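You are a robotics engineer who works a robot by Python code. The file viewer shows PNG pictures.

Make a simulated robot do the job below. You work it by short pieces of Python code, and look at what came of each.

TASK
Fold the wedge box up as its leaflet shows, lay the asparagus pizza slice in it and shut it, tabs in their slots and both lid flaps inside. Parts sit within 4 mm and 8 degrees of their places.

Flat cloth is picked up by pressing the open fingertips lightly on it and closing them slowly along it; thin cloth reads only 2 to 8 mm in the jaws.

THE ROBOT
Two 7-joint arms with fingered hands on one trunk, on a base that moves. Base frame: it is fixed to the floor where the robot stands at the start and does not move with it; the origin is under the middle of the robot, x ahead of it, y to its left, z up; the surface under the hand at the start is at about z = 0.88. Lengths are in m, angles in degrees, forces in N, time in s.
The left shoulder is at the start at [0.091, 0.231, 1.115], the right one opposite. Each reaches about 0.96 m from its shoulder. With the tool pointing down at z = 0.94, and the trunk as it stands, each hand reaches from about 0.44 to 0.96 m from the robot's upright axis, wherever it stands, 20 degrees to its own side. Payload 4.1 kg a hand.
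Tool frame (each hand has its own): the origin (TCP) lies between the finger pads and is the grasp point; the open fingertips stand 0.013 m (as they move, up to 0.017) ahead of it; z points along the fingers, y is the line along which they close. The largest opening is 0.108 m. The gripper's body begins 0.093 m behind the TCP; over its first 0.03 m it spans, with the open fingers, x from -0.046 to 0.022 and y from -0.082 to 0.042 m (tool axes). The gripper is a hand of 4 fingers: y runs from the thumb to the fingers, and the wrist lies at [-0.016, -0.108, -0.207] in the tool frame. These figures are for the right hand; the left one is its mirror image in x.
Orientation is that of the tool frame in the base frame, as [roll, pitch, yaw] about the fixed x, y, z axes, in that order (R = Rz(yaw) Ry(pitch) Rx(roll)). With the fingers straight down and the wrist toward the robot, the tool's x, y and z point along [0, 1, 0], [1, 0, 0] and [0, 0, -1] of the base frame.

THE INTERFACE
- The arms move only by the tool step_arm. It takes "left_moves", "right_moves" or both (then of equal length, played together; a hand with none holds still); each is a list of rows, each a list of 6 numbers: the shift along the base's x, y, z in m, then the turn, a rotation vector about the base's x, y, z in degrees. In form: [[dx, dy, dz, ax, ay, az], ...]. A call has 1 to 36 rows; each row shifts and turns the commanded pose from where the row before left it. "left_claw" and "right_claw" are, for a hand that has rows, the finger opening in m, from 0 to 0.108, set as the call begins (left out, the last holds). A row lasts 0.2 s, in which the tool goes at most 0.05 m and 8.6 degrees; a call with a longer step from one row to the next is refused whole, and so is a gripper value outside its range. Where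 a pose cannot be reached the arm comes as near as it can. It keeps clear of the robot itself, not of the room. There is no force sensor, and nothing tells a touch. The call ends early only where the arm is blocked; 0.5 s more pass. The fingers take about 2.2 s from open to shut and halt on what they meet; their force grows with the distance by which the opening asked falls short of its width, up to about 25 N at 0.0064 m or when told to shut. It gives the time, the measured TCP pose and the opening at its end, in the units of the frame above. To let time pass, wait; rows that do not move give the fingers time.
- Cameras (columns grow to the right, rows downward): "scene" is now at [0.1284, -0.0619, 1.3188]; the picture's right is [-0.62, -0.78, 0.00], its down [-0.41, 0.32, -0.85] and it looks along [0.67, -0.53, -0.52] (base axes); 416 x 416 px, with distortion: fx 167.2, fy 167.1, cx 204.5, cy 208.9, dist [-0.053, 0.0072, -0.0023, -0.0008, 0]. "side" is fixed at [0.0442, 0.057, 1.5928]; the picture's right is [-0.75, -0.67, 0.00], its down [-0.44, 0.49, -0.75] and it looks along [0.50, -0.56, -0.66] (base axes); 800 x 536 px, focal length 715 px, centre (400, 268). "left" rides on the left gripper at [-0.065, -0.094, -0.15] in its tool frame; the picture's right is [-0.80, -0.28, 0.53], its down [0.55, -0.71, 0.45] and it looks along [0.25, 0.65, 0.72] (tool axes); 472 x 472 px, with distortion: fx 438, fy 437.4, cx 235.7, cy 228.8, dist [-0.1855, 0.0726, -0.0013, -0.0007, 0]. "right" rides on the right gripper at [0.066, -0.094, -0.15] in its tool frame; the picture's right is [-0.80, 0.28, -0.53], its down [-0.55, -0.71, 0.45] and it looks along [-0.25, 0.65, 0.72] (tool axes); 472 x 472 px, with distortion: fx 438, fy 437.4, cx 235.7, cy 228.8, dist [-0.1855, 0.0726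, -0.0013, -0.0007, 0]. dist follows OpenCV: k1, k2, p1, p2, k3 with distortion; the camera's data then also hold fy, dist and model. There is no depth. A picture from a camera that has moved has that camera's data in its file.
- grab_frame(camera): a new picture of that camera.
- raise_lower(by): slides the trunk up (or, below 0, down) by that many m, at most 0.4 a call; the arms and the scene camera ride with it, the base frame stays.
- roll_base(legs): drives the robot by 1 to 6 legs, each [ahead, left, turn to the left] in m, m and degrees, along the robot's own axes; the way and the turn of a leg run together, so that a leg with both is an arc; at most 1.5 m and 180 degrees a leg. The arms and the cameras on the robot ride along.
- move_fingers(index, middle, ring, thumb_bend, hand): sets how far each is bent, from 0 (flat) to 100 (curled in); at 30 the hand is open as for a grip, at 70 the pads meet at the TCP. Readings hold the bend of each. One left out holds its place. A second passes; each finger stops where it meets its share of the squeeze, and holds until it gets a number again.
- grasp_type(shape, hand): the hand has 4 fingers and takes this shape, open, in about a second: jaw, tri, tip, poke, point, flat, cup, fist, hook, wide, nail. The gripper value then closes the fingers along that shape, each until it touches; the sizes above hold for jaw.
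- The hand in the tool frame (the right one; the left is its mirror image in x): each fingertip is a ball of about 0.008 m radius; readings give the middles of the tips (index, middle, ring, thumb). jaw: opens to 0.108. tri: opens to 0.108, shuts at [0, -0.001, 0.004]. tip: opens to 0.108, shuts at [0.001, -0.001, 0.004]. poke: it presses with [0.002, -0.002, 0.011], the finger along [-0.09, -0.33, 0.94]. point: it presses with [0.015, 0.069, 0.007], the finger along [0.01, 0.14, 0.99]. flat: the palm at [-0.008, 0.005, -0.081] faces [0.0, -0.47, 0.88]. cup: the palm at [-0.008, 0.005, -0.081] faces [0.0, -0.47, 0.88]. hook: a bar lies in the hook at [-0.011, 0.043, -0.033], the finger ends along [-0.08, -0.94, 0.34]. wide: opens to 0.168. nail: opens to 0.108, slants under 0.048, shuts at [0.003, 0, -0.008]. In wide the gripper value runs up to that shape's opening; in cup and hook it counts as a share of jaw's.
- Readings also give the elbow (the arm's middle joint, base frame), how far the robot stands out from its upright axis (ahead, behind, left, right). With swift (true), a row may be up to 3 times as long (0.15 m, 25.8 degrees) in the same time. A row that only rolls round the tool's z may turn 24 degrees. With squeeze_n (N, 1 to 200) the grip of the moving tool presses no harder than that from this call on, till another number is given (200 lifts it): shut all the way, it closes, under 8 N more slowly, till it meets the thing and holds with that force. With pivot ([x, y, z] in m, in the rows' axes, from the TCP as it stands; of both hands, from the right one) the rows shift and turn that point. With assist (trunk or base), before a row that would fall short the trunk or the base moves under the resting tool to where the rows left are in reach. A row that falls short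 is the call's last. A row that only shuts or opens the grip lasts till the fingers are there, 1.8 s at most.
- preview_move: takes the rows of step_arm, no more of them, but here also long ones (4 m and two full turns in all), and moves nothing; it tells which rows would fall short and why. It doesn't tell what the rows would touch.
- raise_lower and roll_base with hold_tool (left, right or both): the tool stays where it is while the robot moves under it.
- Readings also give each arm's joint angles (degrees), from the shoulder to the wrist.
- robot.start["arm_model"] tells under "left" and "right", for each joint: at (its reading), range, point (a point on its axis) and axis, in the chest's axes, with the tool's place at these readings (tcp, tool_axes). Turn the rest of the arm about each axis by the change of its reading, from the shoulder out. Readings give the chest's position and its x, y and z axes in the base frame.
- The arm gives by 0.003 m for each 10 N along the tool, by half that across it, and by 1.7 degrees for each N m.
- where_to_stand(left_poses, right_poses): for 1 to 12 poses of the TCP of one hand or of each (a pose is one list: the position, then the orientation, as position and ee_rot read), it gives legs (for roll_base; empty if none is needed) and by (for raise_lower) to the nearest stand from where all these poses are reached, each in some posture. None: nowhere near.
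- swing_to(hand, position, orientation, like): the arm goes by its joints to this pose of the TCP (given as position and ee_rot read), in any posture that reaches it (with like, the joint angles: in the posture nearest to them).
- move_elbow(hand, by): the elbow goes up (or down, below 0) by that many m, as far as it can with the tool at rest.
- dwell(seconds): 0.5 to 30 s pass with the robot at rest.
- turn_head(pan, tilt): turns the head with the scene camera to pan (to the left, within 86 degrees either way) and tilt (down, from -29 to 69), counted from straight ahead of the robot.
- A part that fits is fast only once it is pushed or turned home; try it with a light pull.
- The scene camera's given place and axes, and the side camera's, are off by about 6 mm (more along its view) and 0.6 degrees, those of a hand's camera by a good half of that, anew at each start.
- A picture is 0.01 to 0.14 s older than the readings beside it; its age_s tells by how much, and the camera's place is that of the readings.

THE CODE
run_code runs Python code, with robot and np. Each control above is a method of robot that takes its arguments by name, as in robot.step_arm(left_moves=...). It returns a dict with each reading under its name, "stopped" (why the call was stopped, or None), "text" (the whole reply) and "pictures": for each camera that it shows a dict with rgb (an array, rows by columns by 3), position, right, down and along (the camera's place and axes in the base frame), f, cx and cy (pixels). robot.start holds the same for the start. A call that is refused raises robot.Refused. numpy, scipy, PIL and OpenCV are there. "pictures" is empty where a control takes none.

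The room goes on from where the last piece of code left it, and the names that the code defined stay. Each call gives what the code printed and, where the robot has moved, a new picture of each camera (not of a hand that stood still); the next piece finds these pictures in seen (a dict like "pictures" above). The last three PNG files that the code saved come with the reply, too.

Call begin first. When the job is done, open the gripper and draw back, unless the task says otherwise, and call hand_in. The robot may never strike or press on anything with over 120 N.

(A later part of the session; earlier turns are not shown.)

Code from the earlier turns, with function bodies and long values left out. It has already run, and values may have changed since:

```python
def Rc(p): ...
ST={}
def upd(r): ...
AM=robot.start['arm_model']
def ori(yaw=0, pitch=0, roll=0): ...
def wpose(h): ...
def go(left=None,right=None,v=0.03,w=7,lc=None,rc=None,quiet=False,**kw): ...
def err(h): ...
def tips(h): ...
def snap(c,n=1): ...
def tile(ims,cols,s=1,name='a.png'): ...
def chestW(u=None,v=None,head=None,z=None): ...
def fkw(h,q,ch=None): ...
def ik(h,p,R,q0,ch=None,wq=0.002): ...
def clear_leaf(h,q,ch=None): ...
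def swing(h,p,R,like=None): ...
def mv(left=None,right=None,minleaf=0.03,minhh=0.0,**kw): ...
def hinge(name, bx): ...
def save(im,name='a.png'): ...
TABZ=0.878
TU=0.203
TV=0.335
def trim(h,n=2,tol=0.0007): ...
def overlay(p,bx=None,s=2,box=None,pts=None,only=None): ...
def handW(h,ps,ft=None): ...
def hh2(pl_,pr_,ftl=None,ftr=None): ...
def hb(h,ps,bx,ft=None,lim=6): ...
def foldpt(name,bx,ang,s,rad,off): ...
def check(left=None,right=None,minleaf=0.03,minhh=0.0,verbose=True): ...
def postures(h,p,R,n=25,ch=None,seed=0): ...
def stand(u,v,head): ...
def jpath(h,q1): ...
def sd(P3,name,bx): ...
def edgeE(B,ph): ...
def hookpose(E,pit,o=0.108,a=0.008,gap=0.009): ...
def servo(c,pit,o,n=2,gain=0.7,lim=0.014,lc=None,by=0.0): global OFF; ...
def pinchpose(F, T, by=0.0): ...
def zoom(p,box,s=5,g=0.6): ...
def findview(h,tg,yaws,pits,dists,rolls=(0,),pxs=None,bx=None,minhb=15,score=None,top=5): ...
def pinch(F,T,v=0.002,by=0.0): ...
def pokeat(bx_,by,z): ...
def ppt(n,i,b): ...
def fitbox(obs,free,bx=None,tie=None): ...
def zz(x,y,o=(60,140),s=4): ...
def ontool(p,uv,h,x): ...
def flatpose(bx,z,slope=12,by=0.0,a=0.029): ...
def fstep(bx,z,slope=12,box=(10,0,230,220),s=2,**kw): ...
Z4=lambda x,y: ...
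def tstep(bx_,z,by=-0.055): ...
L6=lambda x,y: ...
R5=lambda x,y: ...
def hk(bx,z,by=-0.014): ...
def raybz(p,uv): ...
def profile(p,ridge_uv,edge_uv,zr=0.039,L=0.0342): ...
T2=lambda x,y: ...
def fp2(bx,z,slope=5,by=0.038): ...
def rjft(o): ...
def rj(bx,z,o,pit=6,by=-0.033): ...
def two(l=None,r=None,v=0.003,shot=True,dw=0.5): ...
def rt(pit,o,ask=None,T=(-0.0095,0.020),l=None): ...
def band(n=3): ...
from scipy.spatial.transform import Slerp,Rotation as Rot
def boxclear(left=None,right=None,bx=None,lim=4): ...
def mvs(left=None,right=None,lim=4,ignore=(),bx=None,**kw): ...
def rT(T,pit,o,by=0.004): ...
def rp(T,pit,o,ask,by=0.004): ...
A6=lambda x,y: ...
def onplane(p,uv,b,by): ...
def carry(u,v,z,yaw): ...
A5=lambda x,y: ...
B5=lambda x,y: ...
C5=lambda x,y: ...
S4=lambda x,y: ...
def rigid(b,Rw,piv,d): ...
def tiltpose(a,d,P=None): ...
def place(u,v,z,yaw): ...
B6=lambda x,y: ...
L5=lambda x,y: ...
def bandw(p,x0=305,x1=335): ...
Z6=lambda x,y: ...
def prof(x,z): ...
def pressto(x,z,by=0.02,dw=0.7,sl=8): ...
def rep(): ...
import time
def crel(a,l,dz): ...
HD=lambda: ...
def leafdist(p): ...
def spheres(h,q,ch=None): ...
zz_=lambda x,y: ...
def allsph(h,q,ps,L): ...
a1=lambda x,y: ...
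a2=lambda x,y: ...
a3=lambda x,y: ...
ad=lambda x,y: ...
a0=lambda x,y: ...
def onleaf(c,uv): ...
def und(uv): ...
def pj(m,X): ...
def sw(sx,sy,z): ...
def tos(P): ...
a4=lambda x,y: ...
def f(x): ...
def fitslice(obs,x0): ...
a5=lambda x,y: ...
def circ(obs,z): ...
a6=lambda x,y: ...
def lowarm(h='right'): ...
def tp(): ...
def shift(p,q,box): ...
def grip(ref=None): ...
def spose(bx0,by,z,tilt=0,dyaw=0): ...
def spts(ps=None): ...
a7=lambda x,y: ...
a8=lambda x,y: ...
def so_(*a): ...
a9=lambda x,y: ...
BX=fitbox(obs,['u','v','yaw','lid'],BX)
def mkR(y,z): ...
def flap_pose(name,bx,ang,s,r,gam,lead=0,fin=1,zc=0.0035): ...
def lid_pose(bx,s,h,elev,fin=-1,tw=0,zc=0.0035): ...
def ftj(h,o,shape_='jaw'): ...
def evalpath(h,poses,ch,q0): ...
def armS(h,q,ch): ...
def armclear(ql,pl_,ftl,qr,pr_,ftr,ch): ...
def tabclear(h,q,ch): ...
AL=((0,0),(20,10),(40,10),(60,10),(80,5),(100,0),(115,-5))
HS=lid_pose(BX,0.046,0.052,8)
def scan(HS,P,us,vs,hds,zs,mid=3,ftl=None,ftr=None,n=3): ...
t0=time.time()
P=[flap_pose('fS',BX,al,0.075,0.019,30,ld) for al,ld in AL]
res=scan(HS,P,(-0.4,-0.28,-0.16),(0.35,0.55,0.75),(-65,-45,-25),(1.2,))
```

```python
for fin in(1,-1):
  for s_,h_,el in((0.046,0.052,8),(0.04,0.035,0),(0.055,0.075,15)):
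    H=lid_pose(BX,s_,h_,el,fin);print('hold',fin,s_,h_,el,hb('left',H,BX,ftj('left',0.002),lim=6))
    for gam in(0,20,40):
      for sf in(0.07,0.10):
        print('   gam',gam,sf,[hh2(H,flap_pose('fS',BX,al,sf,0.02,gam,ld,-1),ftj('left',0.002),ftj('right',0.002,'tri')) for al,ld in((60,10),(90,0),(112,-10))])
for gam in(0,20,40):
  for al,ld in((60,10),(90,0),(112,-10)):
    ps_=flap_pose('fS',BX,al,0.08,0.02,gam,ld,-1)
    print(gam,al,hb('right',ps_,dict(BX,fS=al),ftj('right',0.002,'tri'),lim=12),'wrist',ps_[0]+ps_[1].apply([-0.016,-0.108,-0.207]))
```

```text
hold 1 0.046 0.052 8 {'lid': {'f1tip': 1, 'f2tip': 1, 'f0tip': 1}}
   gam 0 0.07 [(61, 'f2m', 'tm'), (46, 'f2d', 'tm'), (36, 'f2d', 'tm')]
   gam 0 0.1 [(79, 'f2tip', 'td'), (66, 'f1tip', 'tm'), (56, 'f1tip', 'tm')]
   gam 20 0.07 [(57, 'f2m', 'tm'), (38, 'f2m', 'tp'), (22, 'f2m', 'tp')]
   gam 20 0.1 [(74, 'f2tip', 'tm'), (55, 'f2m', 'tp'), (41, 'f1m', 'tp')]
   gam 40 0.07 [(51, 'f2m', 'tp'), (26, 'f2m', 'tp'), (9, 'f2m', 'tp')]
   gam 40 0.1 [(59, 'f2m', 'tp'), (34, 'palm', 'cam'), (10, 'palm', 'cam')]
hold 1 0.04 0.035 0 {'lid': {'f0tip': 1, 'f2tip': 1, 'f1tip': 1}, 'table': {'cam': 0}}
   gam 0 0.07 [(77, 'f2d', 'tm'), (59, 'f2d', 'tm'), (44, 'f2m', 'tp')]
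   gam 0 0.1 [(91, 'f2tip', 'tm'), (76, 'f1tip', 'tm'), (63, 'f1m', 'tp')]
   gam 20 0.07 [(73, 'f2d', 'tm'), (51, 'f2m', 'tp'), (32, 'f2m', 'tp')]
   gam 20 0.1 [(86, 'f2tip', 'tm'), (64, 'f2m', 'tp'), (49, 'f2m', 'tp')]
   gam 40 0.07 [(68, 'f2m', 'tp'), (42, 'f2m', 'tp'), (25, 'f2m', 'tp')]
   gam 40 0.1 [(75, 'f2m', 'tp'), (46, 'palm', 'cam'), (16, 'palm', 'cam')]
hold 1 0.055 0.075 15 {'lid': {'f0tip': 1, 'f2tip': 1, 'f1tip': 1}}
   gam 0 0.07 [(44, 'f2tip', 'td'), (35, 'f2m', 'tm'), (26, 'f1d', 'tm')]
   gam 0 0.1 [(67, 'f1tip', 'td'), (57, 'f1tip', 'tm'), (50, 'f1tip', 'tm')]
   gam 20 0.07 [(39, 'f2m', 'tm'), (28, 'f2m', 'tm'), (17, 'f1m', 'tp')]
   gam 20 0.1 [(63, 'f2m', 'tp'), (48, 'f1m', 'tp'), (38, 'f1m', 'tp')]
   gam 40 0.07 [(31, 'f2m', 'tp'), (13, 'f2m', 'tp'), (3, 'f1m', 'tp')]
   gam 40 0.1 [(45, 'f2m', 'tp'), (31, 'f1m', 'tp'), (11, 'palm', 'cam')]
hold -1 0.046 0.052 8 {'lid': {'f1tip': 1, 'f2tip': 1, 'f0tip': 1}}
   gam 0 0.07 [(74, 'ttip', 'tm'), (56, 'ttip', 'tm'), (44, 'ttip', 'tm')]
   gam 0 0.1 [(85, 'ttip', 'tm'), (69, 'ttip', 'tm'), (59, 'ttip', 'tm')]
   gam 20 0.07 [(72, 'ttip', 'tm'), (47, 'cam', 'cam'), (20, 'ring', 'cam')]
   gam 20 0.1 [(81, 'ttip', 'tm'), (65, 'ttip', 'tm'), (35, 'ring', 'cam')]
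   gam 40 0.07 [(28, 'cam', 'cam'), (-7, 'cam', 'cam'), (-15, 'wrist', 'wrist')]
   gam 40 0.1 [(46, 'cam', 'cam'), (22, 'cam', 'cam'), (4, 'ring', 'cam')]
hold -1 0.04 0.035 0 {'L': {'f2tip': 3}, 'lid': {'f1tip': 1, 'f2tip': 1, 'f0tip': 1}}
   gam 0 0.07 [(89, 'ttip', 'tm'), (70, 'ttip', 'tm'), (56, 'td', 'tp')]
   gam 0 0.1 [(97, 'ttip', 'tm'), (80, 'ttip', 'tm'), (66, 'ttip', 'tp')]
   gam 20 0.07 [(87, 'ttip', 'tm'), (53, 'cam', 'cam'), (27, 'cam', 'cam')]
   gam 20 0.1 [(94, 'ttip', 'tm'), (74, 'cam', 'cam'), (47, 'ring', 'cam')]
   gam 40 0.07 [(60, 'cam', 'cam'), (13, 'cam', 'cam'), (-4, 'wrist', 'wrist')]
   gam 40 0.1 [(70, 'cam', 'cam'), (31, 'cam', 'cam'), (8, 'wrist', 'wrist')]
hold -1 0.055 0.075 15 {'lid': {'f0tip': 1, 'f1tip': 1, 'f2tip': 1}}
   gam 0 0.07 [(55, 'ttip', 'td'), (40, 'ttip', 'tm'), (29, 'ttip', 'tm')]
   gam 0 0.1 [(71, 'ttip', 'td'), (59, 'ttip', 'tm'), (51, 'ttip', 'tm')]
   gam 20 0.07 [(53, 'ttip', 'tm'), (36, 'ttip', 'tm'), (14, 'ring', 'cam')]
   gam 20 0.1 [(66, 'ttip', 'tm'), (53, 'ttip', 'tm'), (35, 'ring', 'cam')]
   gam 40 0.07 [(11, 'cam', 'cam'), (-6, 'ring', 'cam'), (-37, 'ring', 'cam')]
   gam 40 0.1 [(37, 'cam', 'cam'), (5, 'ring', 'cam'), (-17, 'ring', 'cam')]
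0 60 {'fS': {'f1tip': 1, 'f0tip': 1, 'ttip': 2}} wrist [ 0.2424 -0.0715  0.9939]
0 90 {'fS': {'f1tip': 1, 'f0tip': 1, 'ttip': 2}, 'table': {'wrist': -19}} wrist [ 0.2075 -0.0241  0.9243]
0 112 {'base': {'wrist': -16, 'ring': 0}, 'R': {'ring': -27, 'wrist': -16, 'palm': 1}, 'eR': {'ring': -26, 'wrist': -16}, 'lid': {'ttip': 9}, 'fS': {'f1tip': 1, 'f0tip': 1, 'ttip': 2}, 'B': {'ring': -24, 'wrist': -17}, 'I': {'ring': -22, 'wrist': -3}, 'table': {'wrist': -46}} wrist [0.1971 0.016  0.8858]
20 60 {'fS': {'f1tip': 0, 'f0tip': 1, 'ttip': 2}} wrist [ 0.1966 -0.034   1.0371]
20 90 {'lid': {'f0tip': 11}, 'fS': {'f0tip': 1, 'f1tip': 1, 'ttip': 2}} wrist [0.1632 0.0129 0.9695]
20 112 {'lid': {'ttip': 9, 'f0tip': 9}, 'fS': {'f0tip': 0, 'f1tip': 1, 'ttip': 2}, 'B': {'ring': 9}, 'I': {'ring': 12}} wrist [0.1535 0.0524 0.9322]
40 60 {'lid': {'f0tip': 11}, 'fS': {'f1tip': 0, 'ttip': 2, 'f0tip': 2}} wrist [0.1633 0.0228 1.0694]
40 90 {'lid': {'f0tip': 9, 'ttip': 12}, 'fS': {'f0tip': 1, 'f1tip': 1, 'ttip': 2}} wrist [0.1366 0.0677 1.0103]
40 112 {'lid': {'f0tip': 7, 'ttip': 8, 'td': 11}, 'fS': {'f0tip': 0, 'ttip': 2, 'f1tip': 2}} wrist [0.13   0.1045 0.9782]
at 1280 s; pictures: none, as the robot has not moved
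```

```python
def scan2(hh,HS,fh,P,us,vs,hds,zs,mid=3,fth=None,ftf=None,n=3):
    res=[];fth=ftj(hh,0.002) if fth is None else fth;ftf=ftj(fh,0.002,'tri') if ftf is None else ftf
    lo,hi=np.array(AM['right']['range']).T
    for u in us:
      for v in vs:
        for hd in hds:
          for zc in zs:
            ch=chestW(u,v,hd,zc)
            qh=sorted([q for q in postures(hh,*HS,n=n,ch=ch) if clear_leaf(hh,q,ch)>0.04 and tabclear(hh,q,ch)>0.01],key=lambda q:-np.minimum(q-lo,hi-q).min())
            if not qh: continue
            qh=qh[0];mh=np.minimum(qh-lo,hi-qh).min()
            for q0 in postures(fh,*P[mid],n=n,ch=ch):
                Qa,ea,ma=evalpath(fh,P[mid:],ch,q0);Qb,eb,mb=evalpath(fh,P[mid::-1],ch,q0)
                if max(ea,eb)>1.5: continue
                Q=np.vstack([Qb[::-1],Qa[1:]])
                c=min((armclear(Q[i],P[i],ftf,qh,HS,fth,ch) if fh=='left' else armclear(qh,HS,fth,Q[i],P[i],ftf,ch)) for i in(0,mid,len(P)-1))
                lf=min(clear_leaf(fh,q,ch) for q in Q);tb=min(tabclear(fh,q,ch) for q in Q)
                res.append((round(min(ma,mb)),round(mh),round(float(c),3),round(float(lf),3),round(float(tb),3),u,v,hd,zc,Q[0].round().astype(int).tolist(),Q[-1].round().astype(int).tolist(),qh.round().astype(int).tolist()))
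    res.sort(key=lambda x:-min(x[0],x[1],x[3]*500,x[4]*1000));return res
t0=time.time()
AL=((0,0),(20,10),(40,10),(60,5),(80,-3),(95,-12),(112,-28))
HS=lid_pose(BX,0.046,0.052,8,1)
P=[flap_pose('fS',BX,al,0.085,0.02,28,ld,-1) for al,ld in AL]
res=scan2('left',HS,'right',P,(-0.55,-0.42),(0.1,0.25,0.4),(-20,0,20),(1.12,1.25))
for r in res[:16]:print(r)
print(time.time()-t0,len(res))
```

```text
(30, 31, 0.039, 0.115, 0.066, -0.42, 0.25, 20, 1.25, [84, 71, -91, 75, 131, -47, -28], [67, 74, -105, 112, 134, 74, -11], [77, 8, -103, 63, 52, 31, -54])
(16, 39, 0.039, 0.114, 0.065, -0.42, 0.25, 20, 1.12, [106, 70, -110, 70, 146, -54, -31], [87, 85, -111, 122, 146, 67, -16], [84, 16, -94, 76, 46, 20, -45])
(13, 48, 0.039, 0.114, 0.066, -0.42, 0.25, 0, 1.12, [99, 34, -84, 38, 134, -69, -34], [98, 53, -116, 106, 151, 65, -8], [64, 42, -74, 96, 25, 5, -36])
(11, 54, 0.039, 0.114, 0.065, -0.42, 0.1, 0, 1.25, [94, 15, -89, 29, 134, -57, -32], [84, 29, -108, 89, 150, 72, -16], [60, 53, -90, 90, 42, 29, -56])
(11, 39, 0.039, 0.114, 0.065, -0.42, 0.1, 20, 1.25, [100, 53, -114, 70, 147, -35, -26], [77, 56, -109, 107, 148, 83, -18], [76, 22, -108, 65, 45, 43, -47])
(1, 44, 0.039, 0.114, 0.065, -0.42, 0.1, 20, 1.12, [113, 53, -121, 66, 156, -46, -26], [99, 61, -118, 117, 162, 81, -17], [86, 31, -103, 78, 43, 35, -40])
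(0, 39, 0.039, 0.067, 0.039, -0.42, 0.1, 20, 1.25, [110, 39, -147, 58, -161, -40, -57], [82, 52, -134, 94, -33, -86, -172], [76, 22, -108, 65, 45, 43, -47])
(0, 48, 0.039, 0.116, 0.073, -0.42, 0.25, 0, 1.12, [108, 22, -143, 19, -164, -74, -52], [35, 33, -14, 96, -164, 21, -124], [64, 42, -74, 96, 25, 5, -36])
(0, 58, 0.039, 0.09, 0.066, -0.42, 0.25, 0, 1.25, [96, 29, -147, 36, 24, 58, 106], [78, 47, -107, 97, 137, 66, -10], [54, 35, -76, 86, 30, 12, -52])
(0, 58, 0.039, 0.109, 0.077, -0.42, 0.25, 0, 1.25, [99, 20, -142, 24, -164, -63, -59], [27, 26, -16, 82, -154, 2, -142], [54, 35, -76, 86, 30, 12, -52])
(0, 58, 0.039, 0.084, 0.039, -0.42, 0.25, 0, 1.25, [99, 19, -147, 22, -158, -65, -60], [69, 48, -106, 78, -59, -58, -172], [54, 35, -76, 86, 30, 12, -52])
(0, 20, 0.039, 0.09, 0.068, -0.42, 0.4, 20, 1.12, [107, 75, -147, 52, 4, 67, 105], [65, 101, -95, 117, 128, 53, -1], [86, -3, -90, 60, 49, 15, -46])
(0, 9, 0.039, 0.103, 0.069, -0.42, 0.4, 20, 1.25, [95, 72, -147, 57, 15, 56, 93], [54, 87, -99, 107, 119, 66, 5], [81, -14, -110, 41, 63, 31, -52])
28.768693208694458 13
at 1280 s; pictures: none, as the robot has not moved
```

```python
mvs(right=(np.array([0.24,-0.04,1.16]),ori(30,10,0)),v=0.02,w=5,minleaf=0.04)
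stand(-0.42,0.25,19)
def back(ps,d): return ps[0]-ps[1].apply([0,0,d]),ps[1]
HL0=back(HS,0.16);HL0=(HL0[0]+[0,0.06,0.08],HL0[1])
ql=ik('left',*HL0,np.array([77,8,-103,80,52,31,-54.]))
print(ql,HL0[0]);jpath('left',ql[0])
R0_=back(P[0],0.08)
qr=ik('right',*R0_,np.array([84,71,-91,75,131,-47,-28.]));print(qr,R0_[0]);jpath('right',qr[0])
print(wpose('left')[0],wpose('right')[0],ST['left_joint angles'],ST['right_joint angles'])
```

```text
right at [ 0.239  -0.0399  1.159 ] err mm [-1.   0.1 -1. ] deg [-0.1 -0.1  0.2] bend [59.0, 59.0, 95.0, 60.0] elb [-0.15 -0.34  1.38] q [ 87  93 -87 122  72 -37  40]
chest [-0.421   0.2525  1.2555] head 19.1
(array([ 69.8848,  44.3954, -88.4145, 110.9138,  46.6039,  12.7996, -60.1248]), np.float64(0.006609787145550792), np.float64(0.005037558147957374)) [0.1733 0.3313 1.0696]
jpath zmin 0.890 other 0.159 leaf 0.451
(array([ 89.4057,  69.5038, -88.9327,  68.7472, 131.7982, -56.2218, -27.9583]), np.float64(0.0017351885362602757), np.float64(0.0012084193133689296)) [0.4041 0.1252 1.1125]
jpath zmin 1.096 other 0.462 leaf 0.179
[-0.0366  0.7638  1.1561] [0.2946 0.1402 1.1583] [30.3, 13.0, -1.9, 142.3, -25.3, -112.6, 18.5] [87.1, 92.8, -87.2, 122.2, 72.3, -37.1, 40.3]
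at 1285 s; pictures: scene, right, left, side
```

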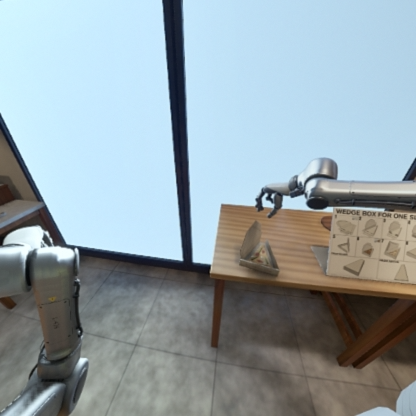

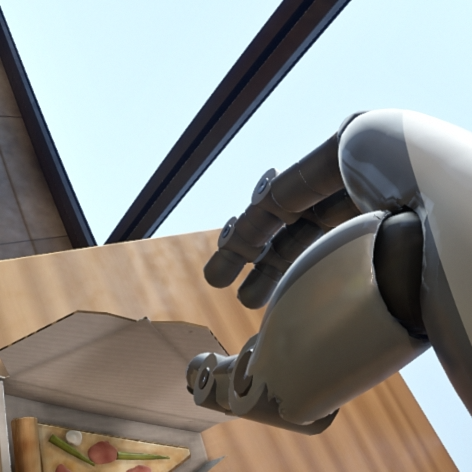

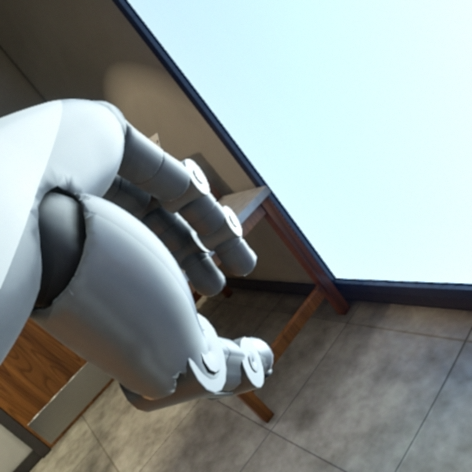

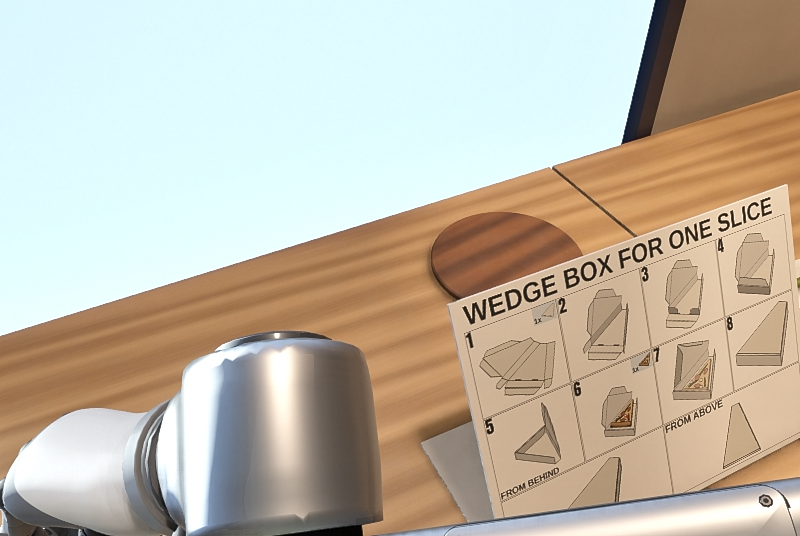

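```python
def jclear(h,q1,lim=40):
    q0=np.array(ST[h+'_joint angles'],float);w={};tb=9
    for k in np.linspace(0,1,25):
        q=q0+(q1-q0)*k;t,Rt,_,_=fkw(h,q);w.update(hb(h,(t,Rot.from_matrix(Rt)),BX,lim=lim));tb=min(tb,tabclear(h,q,None))
    print('jclear',w,'table',round(tb,3));return not w and tb>0.04
HL0=(np.array([0.11,0.42,1.10]),HS[1])
ql=ik('left',*HL0,ql[0])[0];print(ql);jpath('left',ql)
if jclear('left',ql): swing('left',*HL0,ql)
R1_=back(P[0],0.11)
mvs(right=[(R1_[0]+[0,0,0.02],R1_[1]),R1_],v=0.02,w=4,minleaf=0.05)
print(ST['left_shape'],ST['left_opening'])
```

```text
[ 72.3621  61.6316 -94.132  122.0118  42.392   20.3598 -56.1748]
jpath zmin 0.890 other 0.195 leaf 0.520
jclear {} table 0.34
left at [0.109  0.4201 1.1   ] err mm [-1.   0.1  0. ] deg [-0.2  0.1  0. ] bend [59.0, 59.0, 59.0, 58.0] elb [-0.24  0.84  1.25] q [ 71  62 -93 123  40  20 -55]
right at [0.4084 0.1203 1.1426] err mm [-0.3 -2.1  0.6] deg [ 0.   0.1 -0.1] bend [59.0, 59.0, 95.0, 60.0] elb [ 0.07 -0.12  1.35] q [ 86  70 -77  69 124 -62 -23]
jaw 0.0307
at 1290 s; pictures: scene, right, left, side
```

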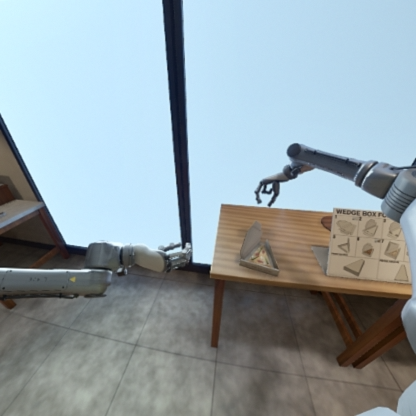

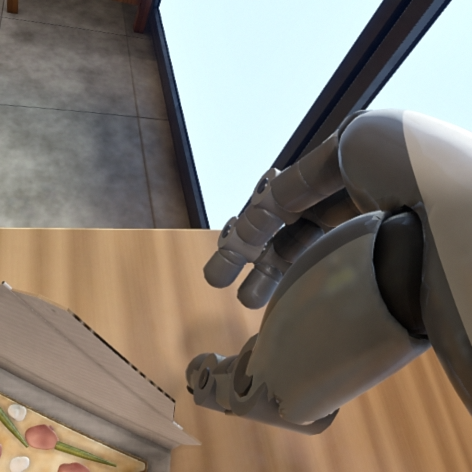

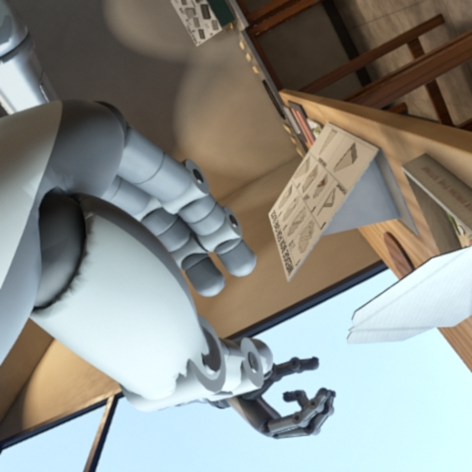

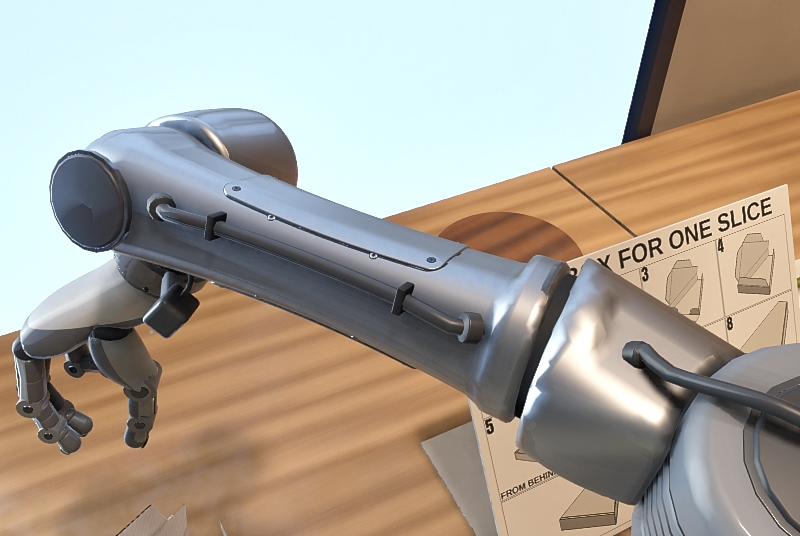

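```python
check(right=P,minleaf=0.05)
mvs(left=[(back(HS,0.10)[0]+[0,0,0.03],HS[1]),back(HS,0.085)],v=0.02,w=5)
pl0=snap('left',3)
mvs(left=HS,right=back(P[0],0.035),v=0.008,lim=5);trim('left')
mvs(right=P[0],v=0.006,lim=4);trim('right')
pl=snap('left',3);pr=snap('right',3)
tile([overlay(pl0,BX,1.5),overlay(pl,BX,1.5)],2,1,'a.png');save(overlay(pr,BX,2.5),'b.png')
```

```text
check ok leaf 0.112 hh 0.270 ik 0.0 {'right': [58, 74, -93, 111, 132, 69, -15]} 
left at [0.2369 0.2304 0.9798] err mm [ 0.9 -1.   0.7] deg [-0.2  0.1  0. ] bend [59.0, 59.0, 59.0, 58.0] elb [-0.1   0.67  1.12] q [ 66  24 -90  88  43  16 -61]
left at [0.3087 0.1843 0.9677] err mm [ 1.8 -1.9  0.5] deg [ 0.3  0.1 -0.1] bend [59.0, 59.0, 59.0, 58.0] elb [-0.06  0.58  1.15] q [  75   10 -100   65   48   28  -54]
right at [0.3953 0.1277 1.068 ] err mm [-1.9 -1.6 -0.2] deg [ 0.   0.1 -0.1] bend [59.0, 59.0, 95.0, 60.0] elb [ 0.07 -0.13  1.32] q [ 81  71 -80  76 123 -53 -23]
right at [0.3917 0.1306 1.034 ] err mm [-0.1 -1.9  0.2] deg [ 0.   0.1 -0.1] bend [59.0, 59.0, 95.0, 60.0] elb [ 0.07 -0.13  1.31] q [ 78  70 -80  77 122 -50 -23]
at 1300 s; pictures: scene, right, left, side, a.png, b.png
```

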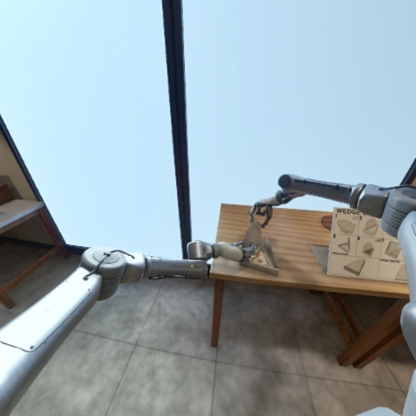

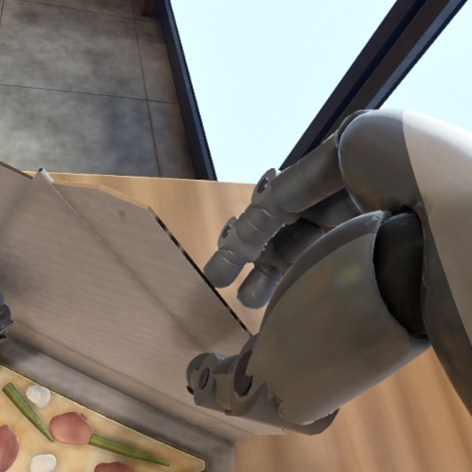

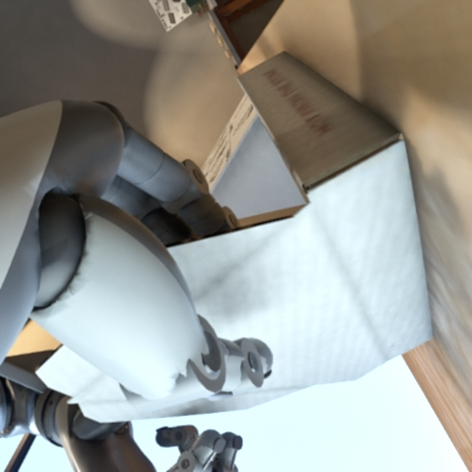

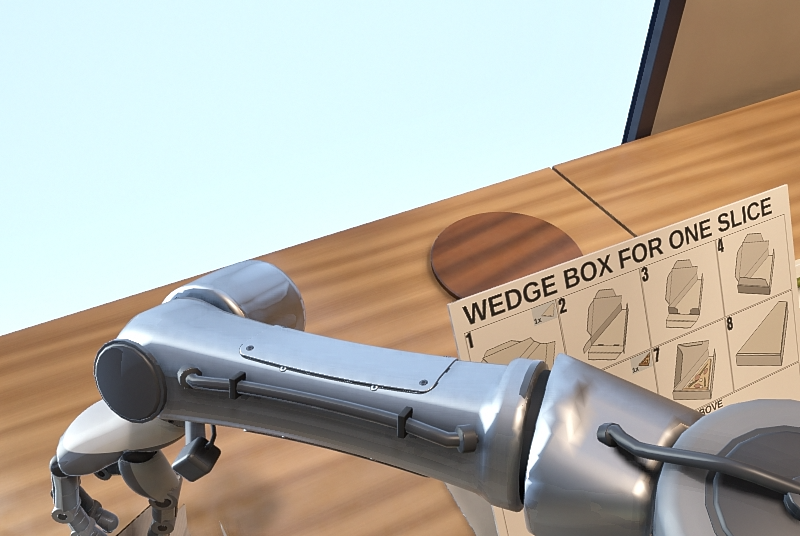

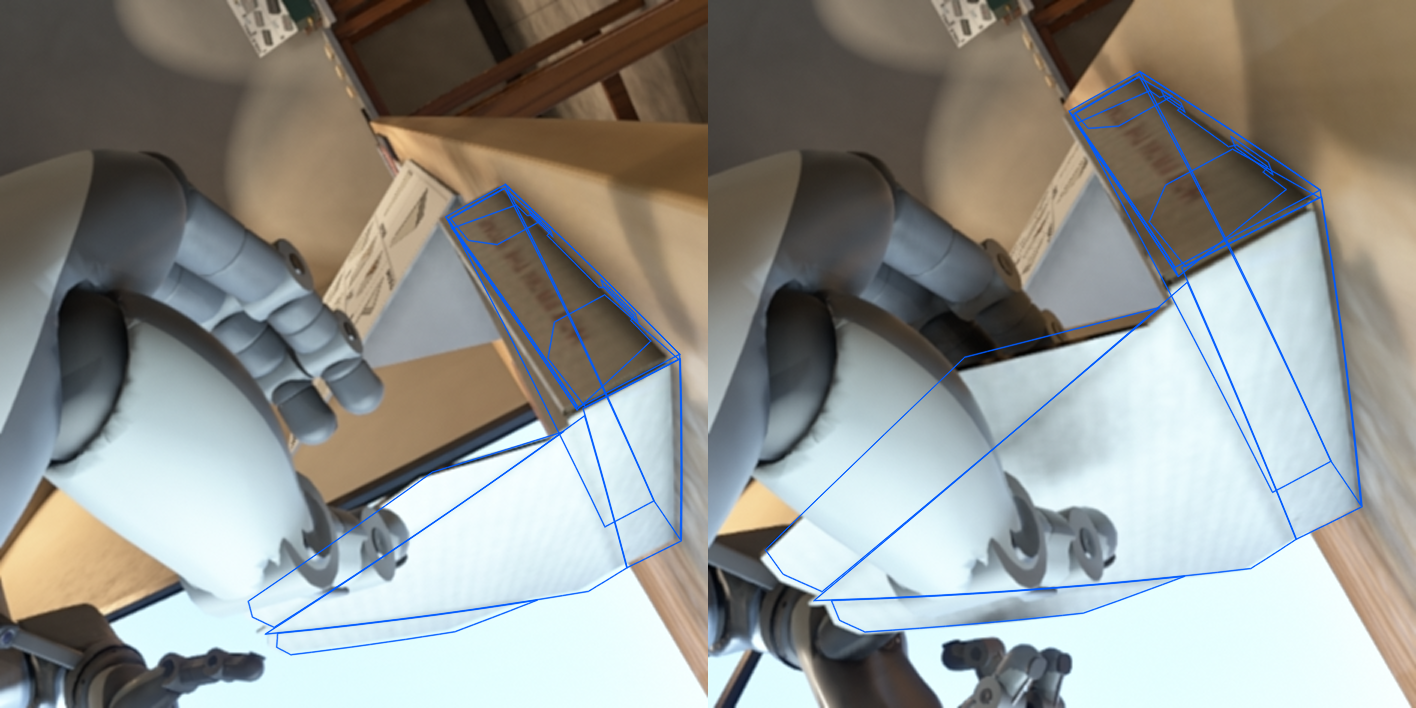

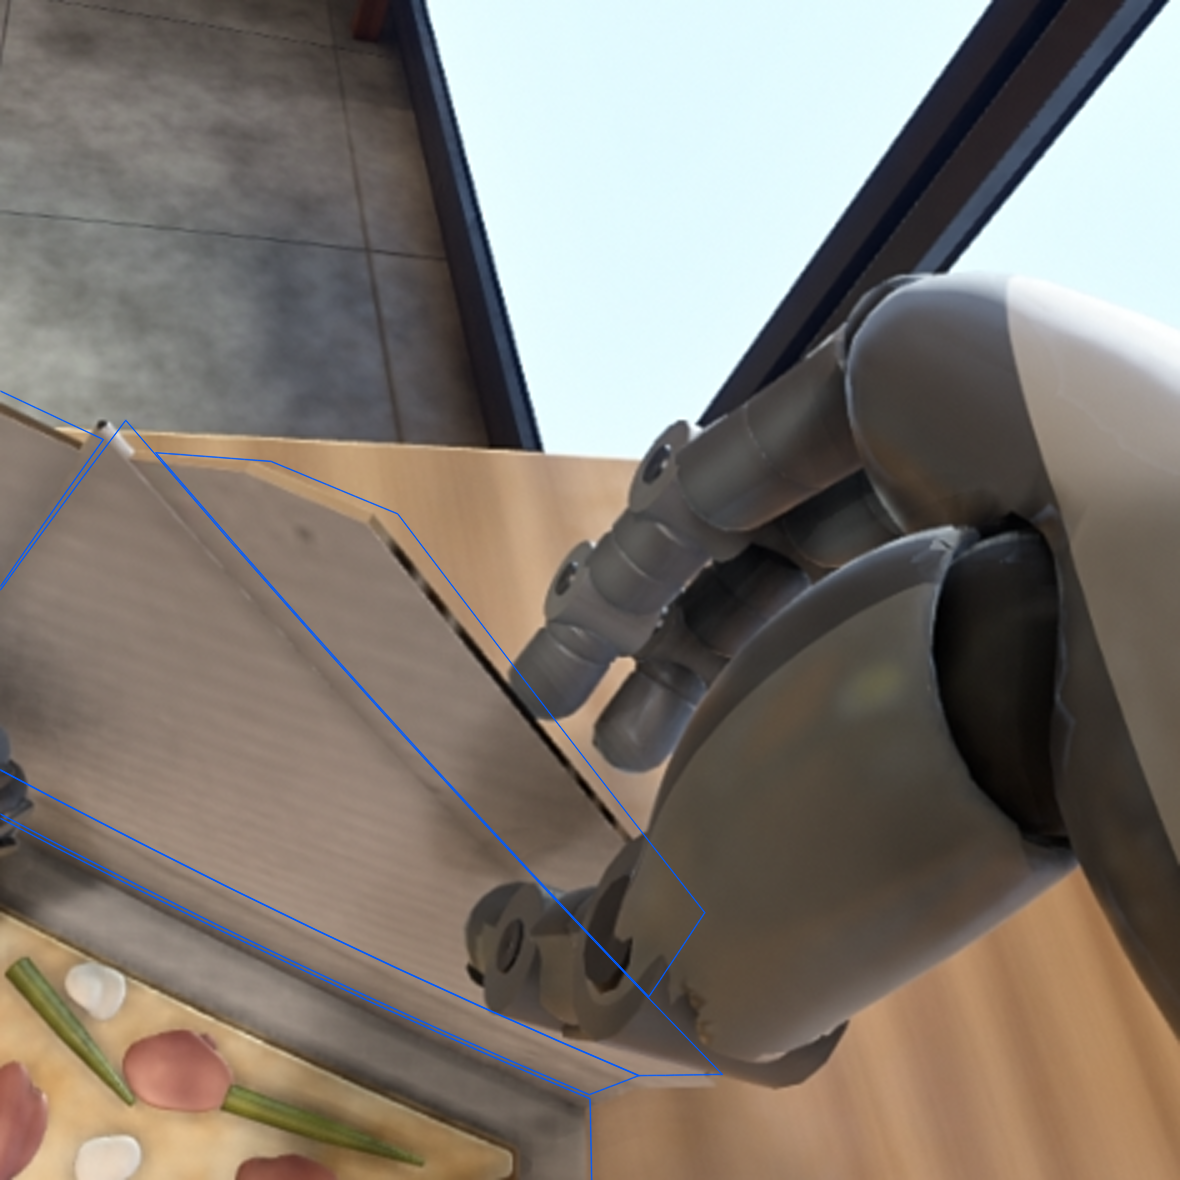

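```python
b1=lambda x,y:zz(x,y,(0,0),2.5);b2=lambda x,y:zz(x-708,y,(0,0),1.5);b3=lambda x,y:zz(x,y,(0,0),1.5)
obs=[(pr,'lid',2,b1(104,425)),(pr,'fS',4,b1(128,456)),(pr,'fS',3,b1(250,474)),(pr,'fS',2,b1(373,521)),(pr,'L',0,b1(588,1103)),(pr,'lid',1,b1(712,1083)),
 (pl,'B',0,b2(1314,203)),(pl,'L',0,b2(1357,511)),(pl,'L',1,b2(1293,541)),(pl,'lid',1,b2(1250,568)),(pl0,'lid',2,b3(258,632)),(pl0,'B',0,b3(675,360))]
B1=fitbox(obs,['u','v','yaw','lid'],BX)
B2=fitbox(obs[:6],['u','v','lid'],BX)
B3=fitbox(obs[6:],['u','v','yaw','lid'],BX)
```

```text
{'u': 0.246, 'v': 0.1291, 'yaw': -14.6436, 'lid': 1.1666} res [ 0.9  0.9  3.6  1.5  0.2 -1.1  1.8  2.  -1.5 -3.5  1.6 -2.4  6.9 -7.8  2.5 -4.4  1.3 -2.6 -0.8 -2.   2.7 -3.   5.4 -2.1]
{'u': 0.2439, 'v': 0.1247, 'lid': -0.2928} res [-0.9  0.9  1.8  1.5 -0.9 -2.   1.   0.5 -3.1 -0.7  0.4 -0.3]
{'u': 0.2504, 'v': 0.1223, 'yaw': -13.731, 'lid': 0.1961} res [ 3.  -2.   2.5 -2.2  2.  -0.8  0.7  0.2  7.3 -1.6  1.1 -1.6]
at 1300 s; pictures: none, as the robot has not moved
```

```python
BX=dict(B2)
def lidc(Pts,bx=None):
    o,a,out,n=hinge('lid',bx or BX);Q=np.array(Pts)-o;return np.round(np.c_[Q@a,Q@out,Q@n]*1000,1)
def flc(name,Pts,bx=None):
    o,a,out,n=hinge(name,dict(bx or BX,**{name:0}));Q=np.array(Pts)-o;x,y=Q@out,Q@n
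    return np.round(np.c_[Q@a*1000,np.hypot(x,y)*1000,np.degrees(np.arctan2(y,x))],1)
upd(robot.step_arm(left_moves=[[0]*6]*6,left_claw=0.0,squeeze_n=200));print(ST['left_opening'],lidc(tips('left')).tolist())
go(right=flap_pose('fS',BX,0,0.085,0.021,28,0,-1),v=0.004,quiet=True);trim('right')
upd(robot.step_arm(right_moves=[[0]*6]*6,right_claw=0.0,squeeze_n=14));print(ST['right_opening'],lidc(tips('right')).tolist(),flc('fS',tips('right')).tolist())
def fsp(al,ld): return flap_pose('fS',BX,al,0.085,0.021,28,ld,-1)
mv(right=[fsp(10,5),fsp(20,10),fsp(30,10),fsp(40,10)],v=0.01,w=3,minhh=0.01)
print(ST['right_opening'],flc('fS',tips('right')).tolist());print(ST['left_opening'],lidc(tips('left')).tolist());err('left')
pl=snap('left',2);pr=snap('right',2)
tile([overlay(pl,dict(B3,fS=40),1.5),overlay(pr,dict(BX,fS=40),1.5)],2,1,'a.png')
```

```text
0.0 [[47.7, 42.1, 0.6], [49.9, 59.4, 0.2], [48.9, 79.3, -1.8], [47.2, 49.7, -12.3]]
0.0051 [[132.4, 119.4, -12.1], [151.6, 116.4, -12.5], [183.1, 184.5, 3.8], [141.0, 118.6, 0.9]] [[75.0, 20.8, -35.7], [91.9, 29.2, -25.4], [74.5, 99.4, 2.2], [82.2, 21.5, 2.3]]
right at [0.3763 0.1195 1.03  ] err mm [-1.2  0.2  0.1] deg [-0.7  0.1  0. ] bend [68.0, 66.0, 100.0, 71.0] elb [ 0.02 -0.19  1.35] q [  84   83 -113  108  130   28  -11]
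0.0044 [[76.2, 21.7, 10.0], [93.8, 28.7, 15.8], [73.2, 98.9, 50.3], [82.0, 20.5, 48.4]]
0.0 [[47.1, 43.0, 0.5], [49.5, 60.8, 1.1], [48.0, 80.0, 0.3], [46.9, 51.3, -11.9]]
left at [0.3063 0.1853 0.9669] err mm [-0.6 -0.8 -0.3] deg [ 0.1  0.1 -0.2] bend [71.0, 71.0, 72.0, 69.0] elb [-0.06  0.58  1.15] q [  75   10 -101   64   49   29  -54]
at 1311 s; pictures: scene, right, left, side, a.png
```

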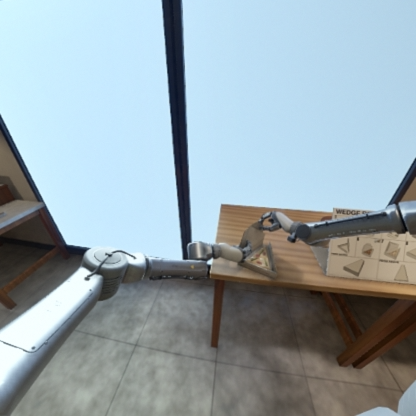

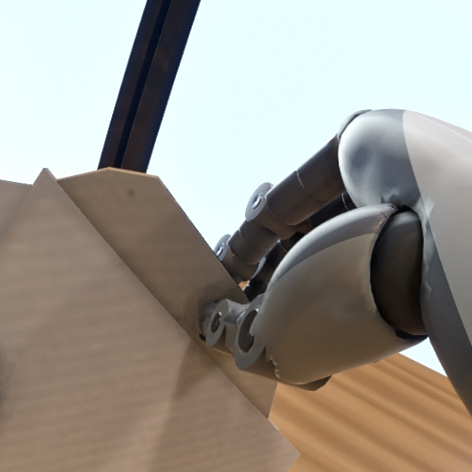

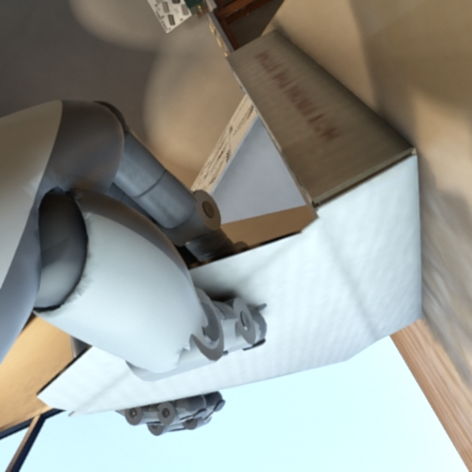

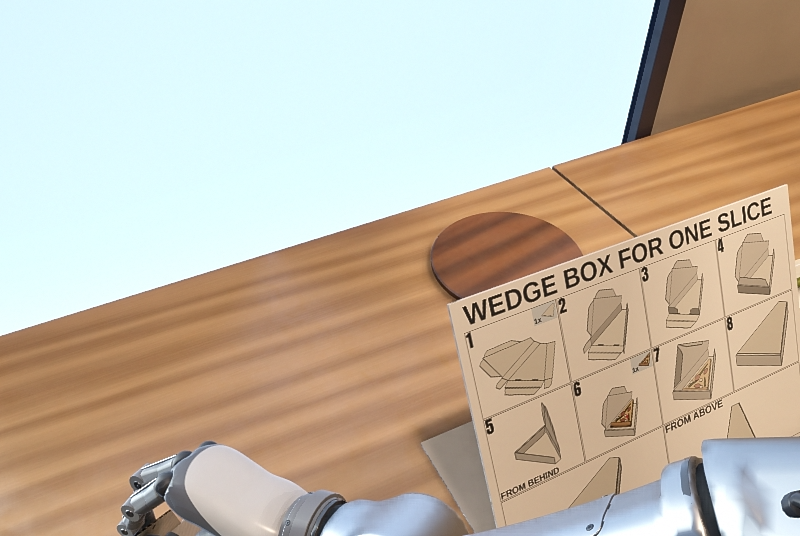

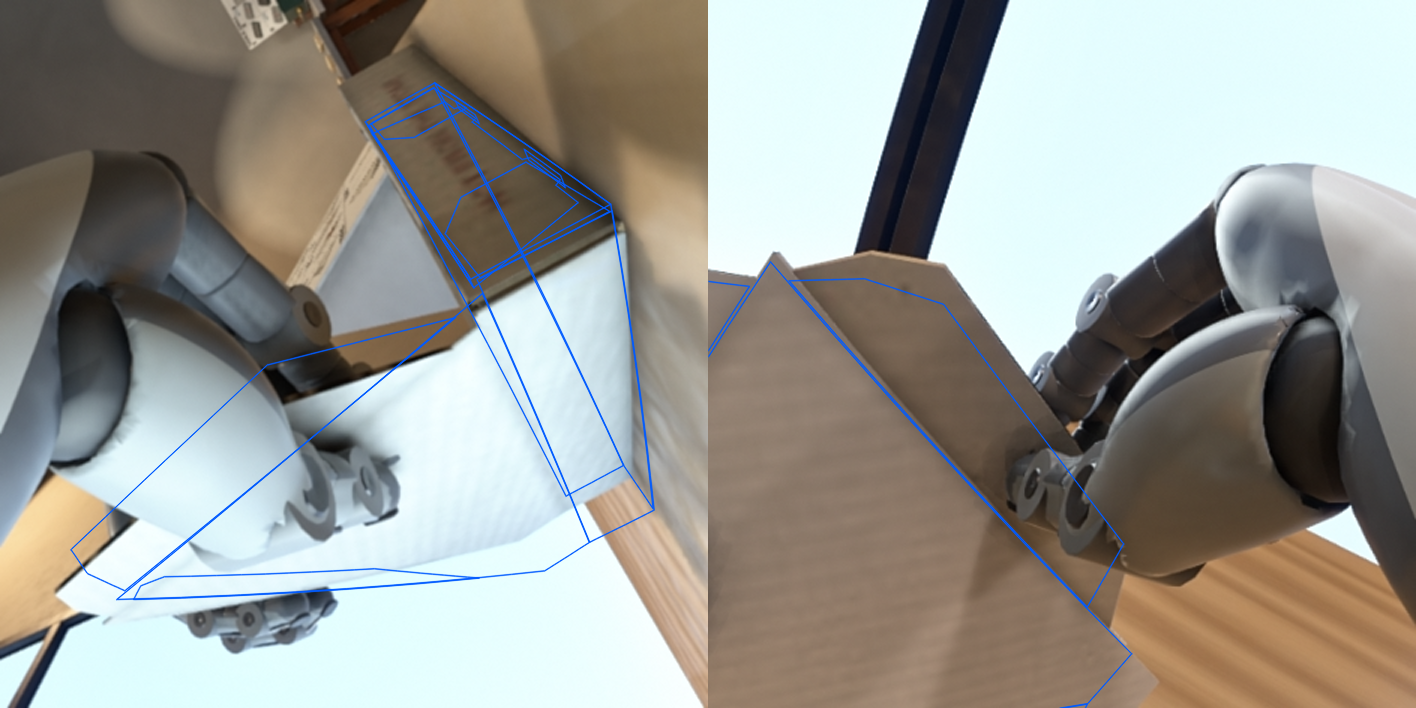

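```python
oL=[(pl,'B',0,b3(622,227)),(pl,'B',1,b3(413,45)),(pl,'B',2,b3(342,84)),(pl,'L',0,b3(633,477)),(pl,'L',1,b3(585,503)),(pl,'lid',1,b3(527,540)),(pl,'lid',2,b3(103,622)),(pl,'fB',2,b3(58,596)),(pl,'fB',4,b3(452,346))]
oR=[(pr,'lid',2,b2(776,253)),(pr,'fS',4,b2(793,270)),(pr,'fS',3,b2(873,253)),(pr,'fS',2,b2(946,266)),(pr,'lid',1,b2(1158,684)),(pr,'fS',0,b2(1113,629))]
C1=fitbox(oL,['u','v','yaw','lid'],BX);C2=fitbox(oR,['u','v','yaw','lid','fS'],C1);C3=fitbox(oL+oR,['u','v','yaw','lid','fS'],C1)
for C in(C1,C2,C3): print(flc('fS',tips('right'),C).tolist(),lidc(tips('left'),C).tolist())
```

```text
{'u': 0.2421, 'v': 0.1368, 'yaw': -21.0306, 'lid': -2.6147} res [ 7.8 -5.4  3.9 -3.1  1.7 -1.1  2.1  0.3 -8.4  4.4  1.1 -0.8  5.6  1.9  3.5 -3.3  9.4 -6. ]
{'u': 0.2403, 'v': 0.1372, 'yaw': -21.995, 'lid': -3.0148, 'fS': 14.3794} res [ 1.4  0.3  1.7  1.5 -0.7  0.2  0.6 -0.2 -0.9  1.9 -5.   0.9]
{'u': 0.2417, 'v': 0.1369, 'yaw': -21.3362, 'lid': -2.6187, 'fS': 14.644} res [ 7.8 -5.2  3.4 -4.2  1.1 -2.2  1.3 -1.  -9.1  3.   0.5 -2.2  5.7  1.3  3.7 -3.5  9.4 -5.9  2.1  0.4  2.4  1.5 -0.   0.3  1.2 -0.1 -2.6 -1.6 -6.1
 -1.9]
[[75.0, 20.7, 10.0], [92.8, 27.2, 11.0], [80.6, 98.6, 48.4], [82.2, 19.7, 48.2]] [[45.8, 42.6, 8.2], [48.2, 60.5, 9.2], [46.7, 79.7, 9.4], [44.1, 51.4, -3.8]]
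[[75.1, 20.6, 4.8], [92.9, 27.1, 6.3], [81.9, 97.3, 47.3], [82.5, 18.5, 43.5]] [[46.2, 42.6, 7.2], [48.6, 60.5, 8.4], [47.0, 79.7, 8.7], [44.3, 51.5, -4.6]]
[[74.9, 20.5, 7.9], [92.8, 27.1, 9.2], [80.8, 98.0, 48.0], [82.2, 19.1, 46.6]] [[45.8, 42.7, 7.9], [48.2, 60.5, 8.9], [46.6, 79.7, 9.1], [44.0, 51.5, -4.1]]
at 1311 s; pictures: none, as the robot has not moved
```

```python
n_=hinge('lid',BX)[3];BN=dict(BX,u=BX['u']-0.0056*n_[0],v=BX['v']-0.0056*n_[1])
def pin_tool(h):
    f=np.array(ST[h+'_fingertips']);return np.array([f[3,0],(f[3,1]+f[:2,1].mean())/2,(f[3,2]+f[:2,2].mean())/2])
PT=pin_tool('right');print(PT)
def fsp(al,ld,rho=0.0195,s=0.0822,gam=28):
    R=flap_pose('fS',BN,al,s,rho,gam,ld,-1)[1];return foldpt('fS',BN,al,s,rho,0)-R.apply(PT),R
cur=wpose('right');print(flc('fS',[cur[0]+cur[1].apply(PT)],BN))
ims=[]
for seg in([(45,12),(55,12)],[(65,10),(75,6),(85,2)]):
    mv(right=[fsp(*a) for a in seg],v=0.006,w=2.5,minhh=0.01)
    print(ST['right_opening'],flc('fS',tips('right'),BN).tolist());print(ST['left_opening'],lidc(tips('left'),BN).tolist());err('left')
    pl=snap('left',2);pr=snap('right',2);ims+=[overlay(pl,dict(BN,fS=seg[-1][0]),1.4),overlay(pr,dict(BN,fS=seg[-1][0]),1.4)]
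tile(ims,2,1,'a.png')
```

```text
[0.0019 0.005  0.0035]
[[82.4 24.4 40.1]]
right at [0.373  0.1207 1.0263] err mm [ 1.5 -2.3  3.5] deg [-0.5 -0.1 -0.3] bend [68.0, 65.0, 100.0, 71.0] elb [ 0.03 -0.19  1.32] q [  76   80 -109  112  134   51  -13]
0.0043 [[76.8, 23.5, 26.7], [92.4, 31.2, 35.8], [72.8, 100.8, 67.8], [81.6, 22.7, 63.7]]
0.0 [[45.6, 43.5, 5.4], [47.3, 59.2, 5.1], [44.7, 78.0, 2.7], [44.7, 49.6, -7.9]]
left at [0.3053 0.1878 0.9653] err mm [-1.6  1.7 -1.9] deg [-0.1  0.2 -0.1] bend [71.0, 71.0, 72.0, 69.0] elb [-0.06  0.58  1.15] q [  75   10 -101   64   49   29  -54]
right at [0.3643 0.1241 1.0159] err mm [-0.2 -0.8  1.8] deg [-0.1 -0.1 -0.1] bend [68.0, 68.0, 100.0, 72.0] elb [ 0.05 -0.17  1.26] q [  66   72 -103  112  134   77  -12]
0.0057 [[75.2, 18.4, 60.5], [90.2, 27.7, 66.3], [72.6, 99.7, 90.9], [80.3, 22.7, 99.3]]
0.0 [[45.9, 41.9, 7.1], [48.3, 58.6, 6.9], [44.9, 77.7, 5.4], [45.8, 49.0, -6.1]]
left at [0.3052 0.1857 0.9647] err mm [-1.7 -0.4 -2.5] deg [-0.1  0.3 -0.3] bend [71.0, 71.0, 72.0, 69.0] elb [-0.06  0.58  1.15] q [  75   10 -100   64   49   29  -54]
at 1316 s; pictures: scene, right, side, a.png
```

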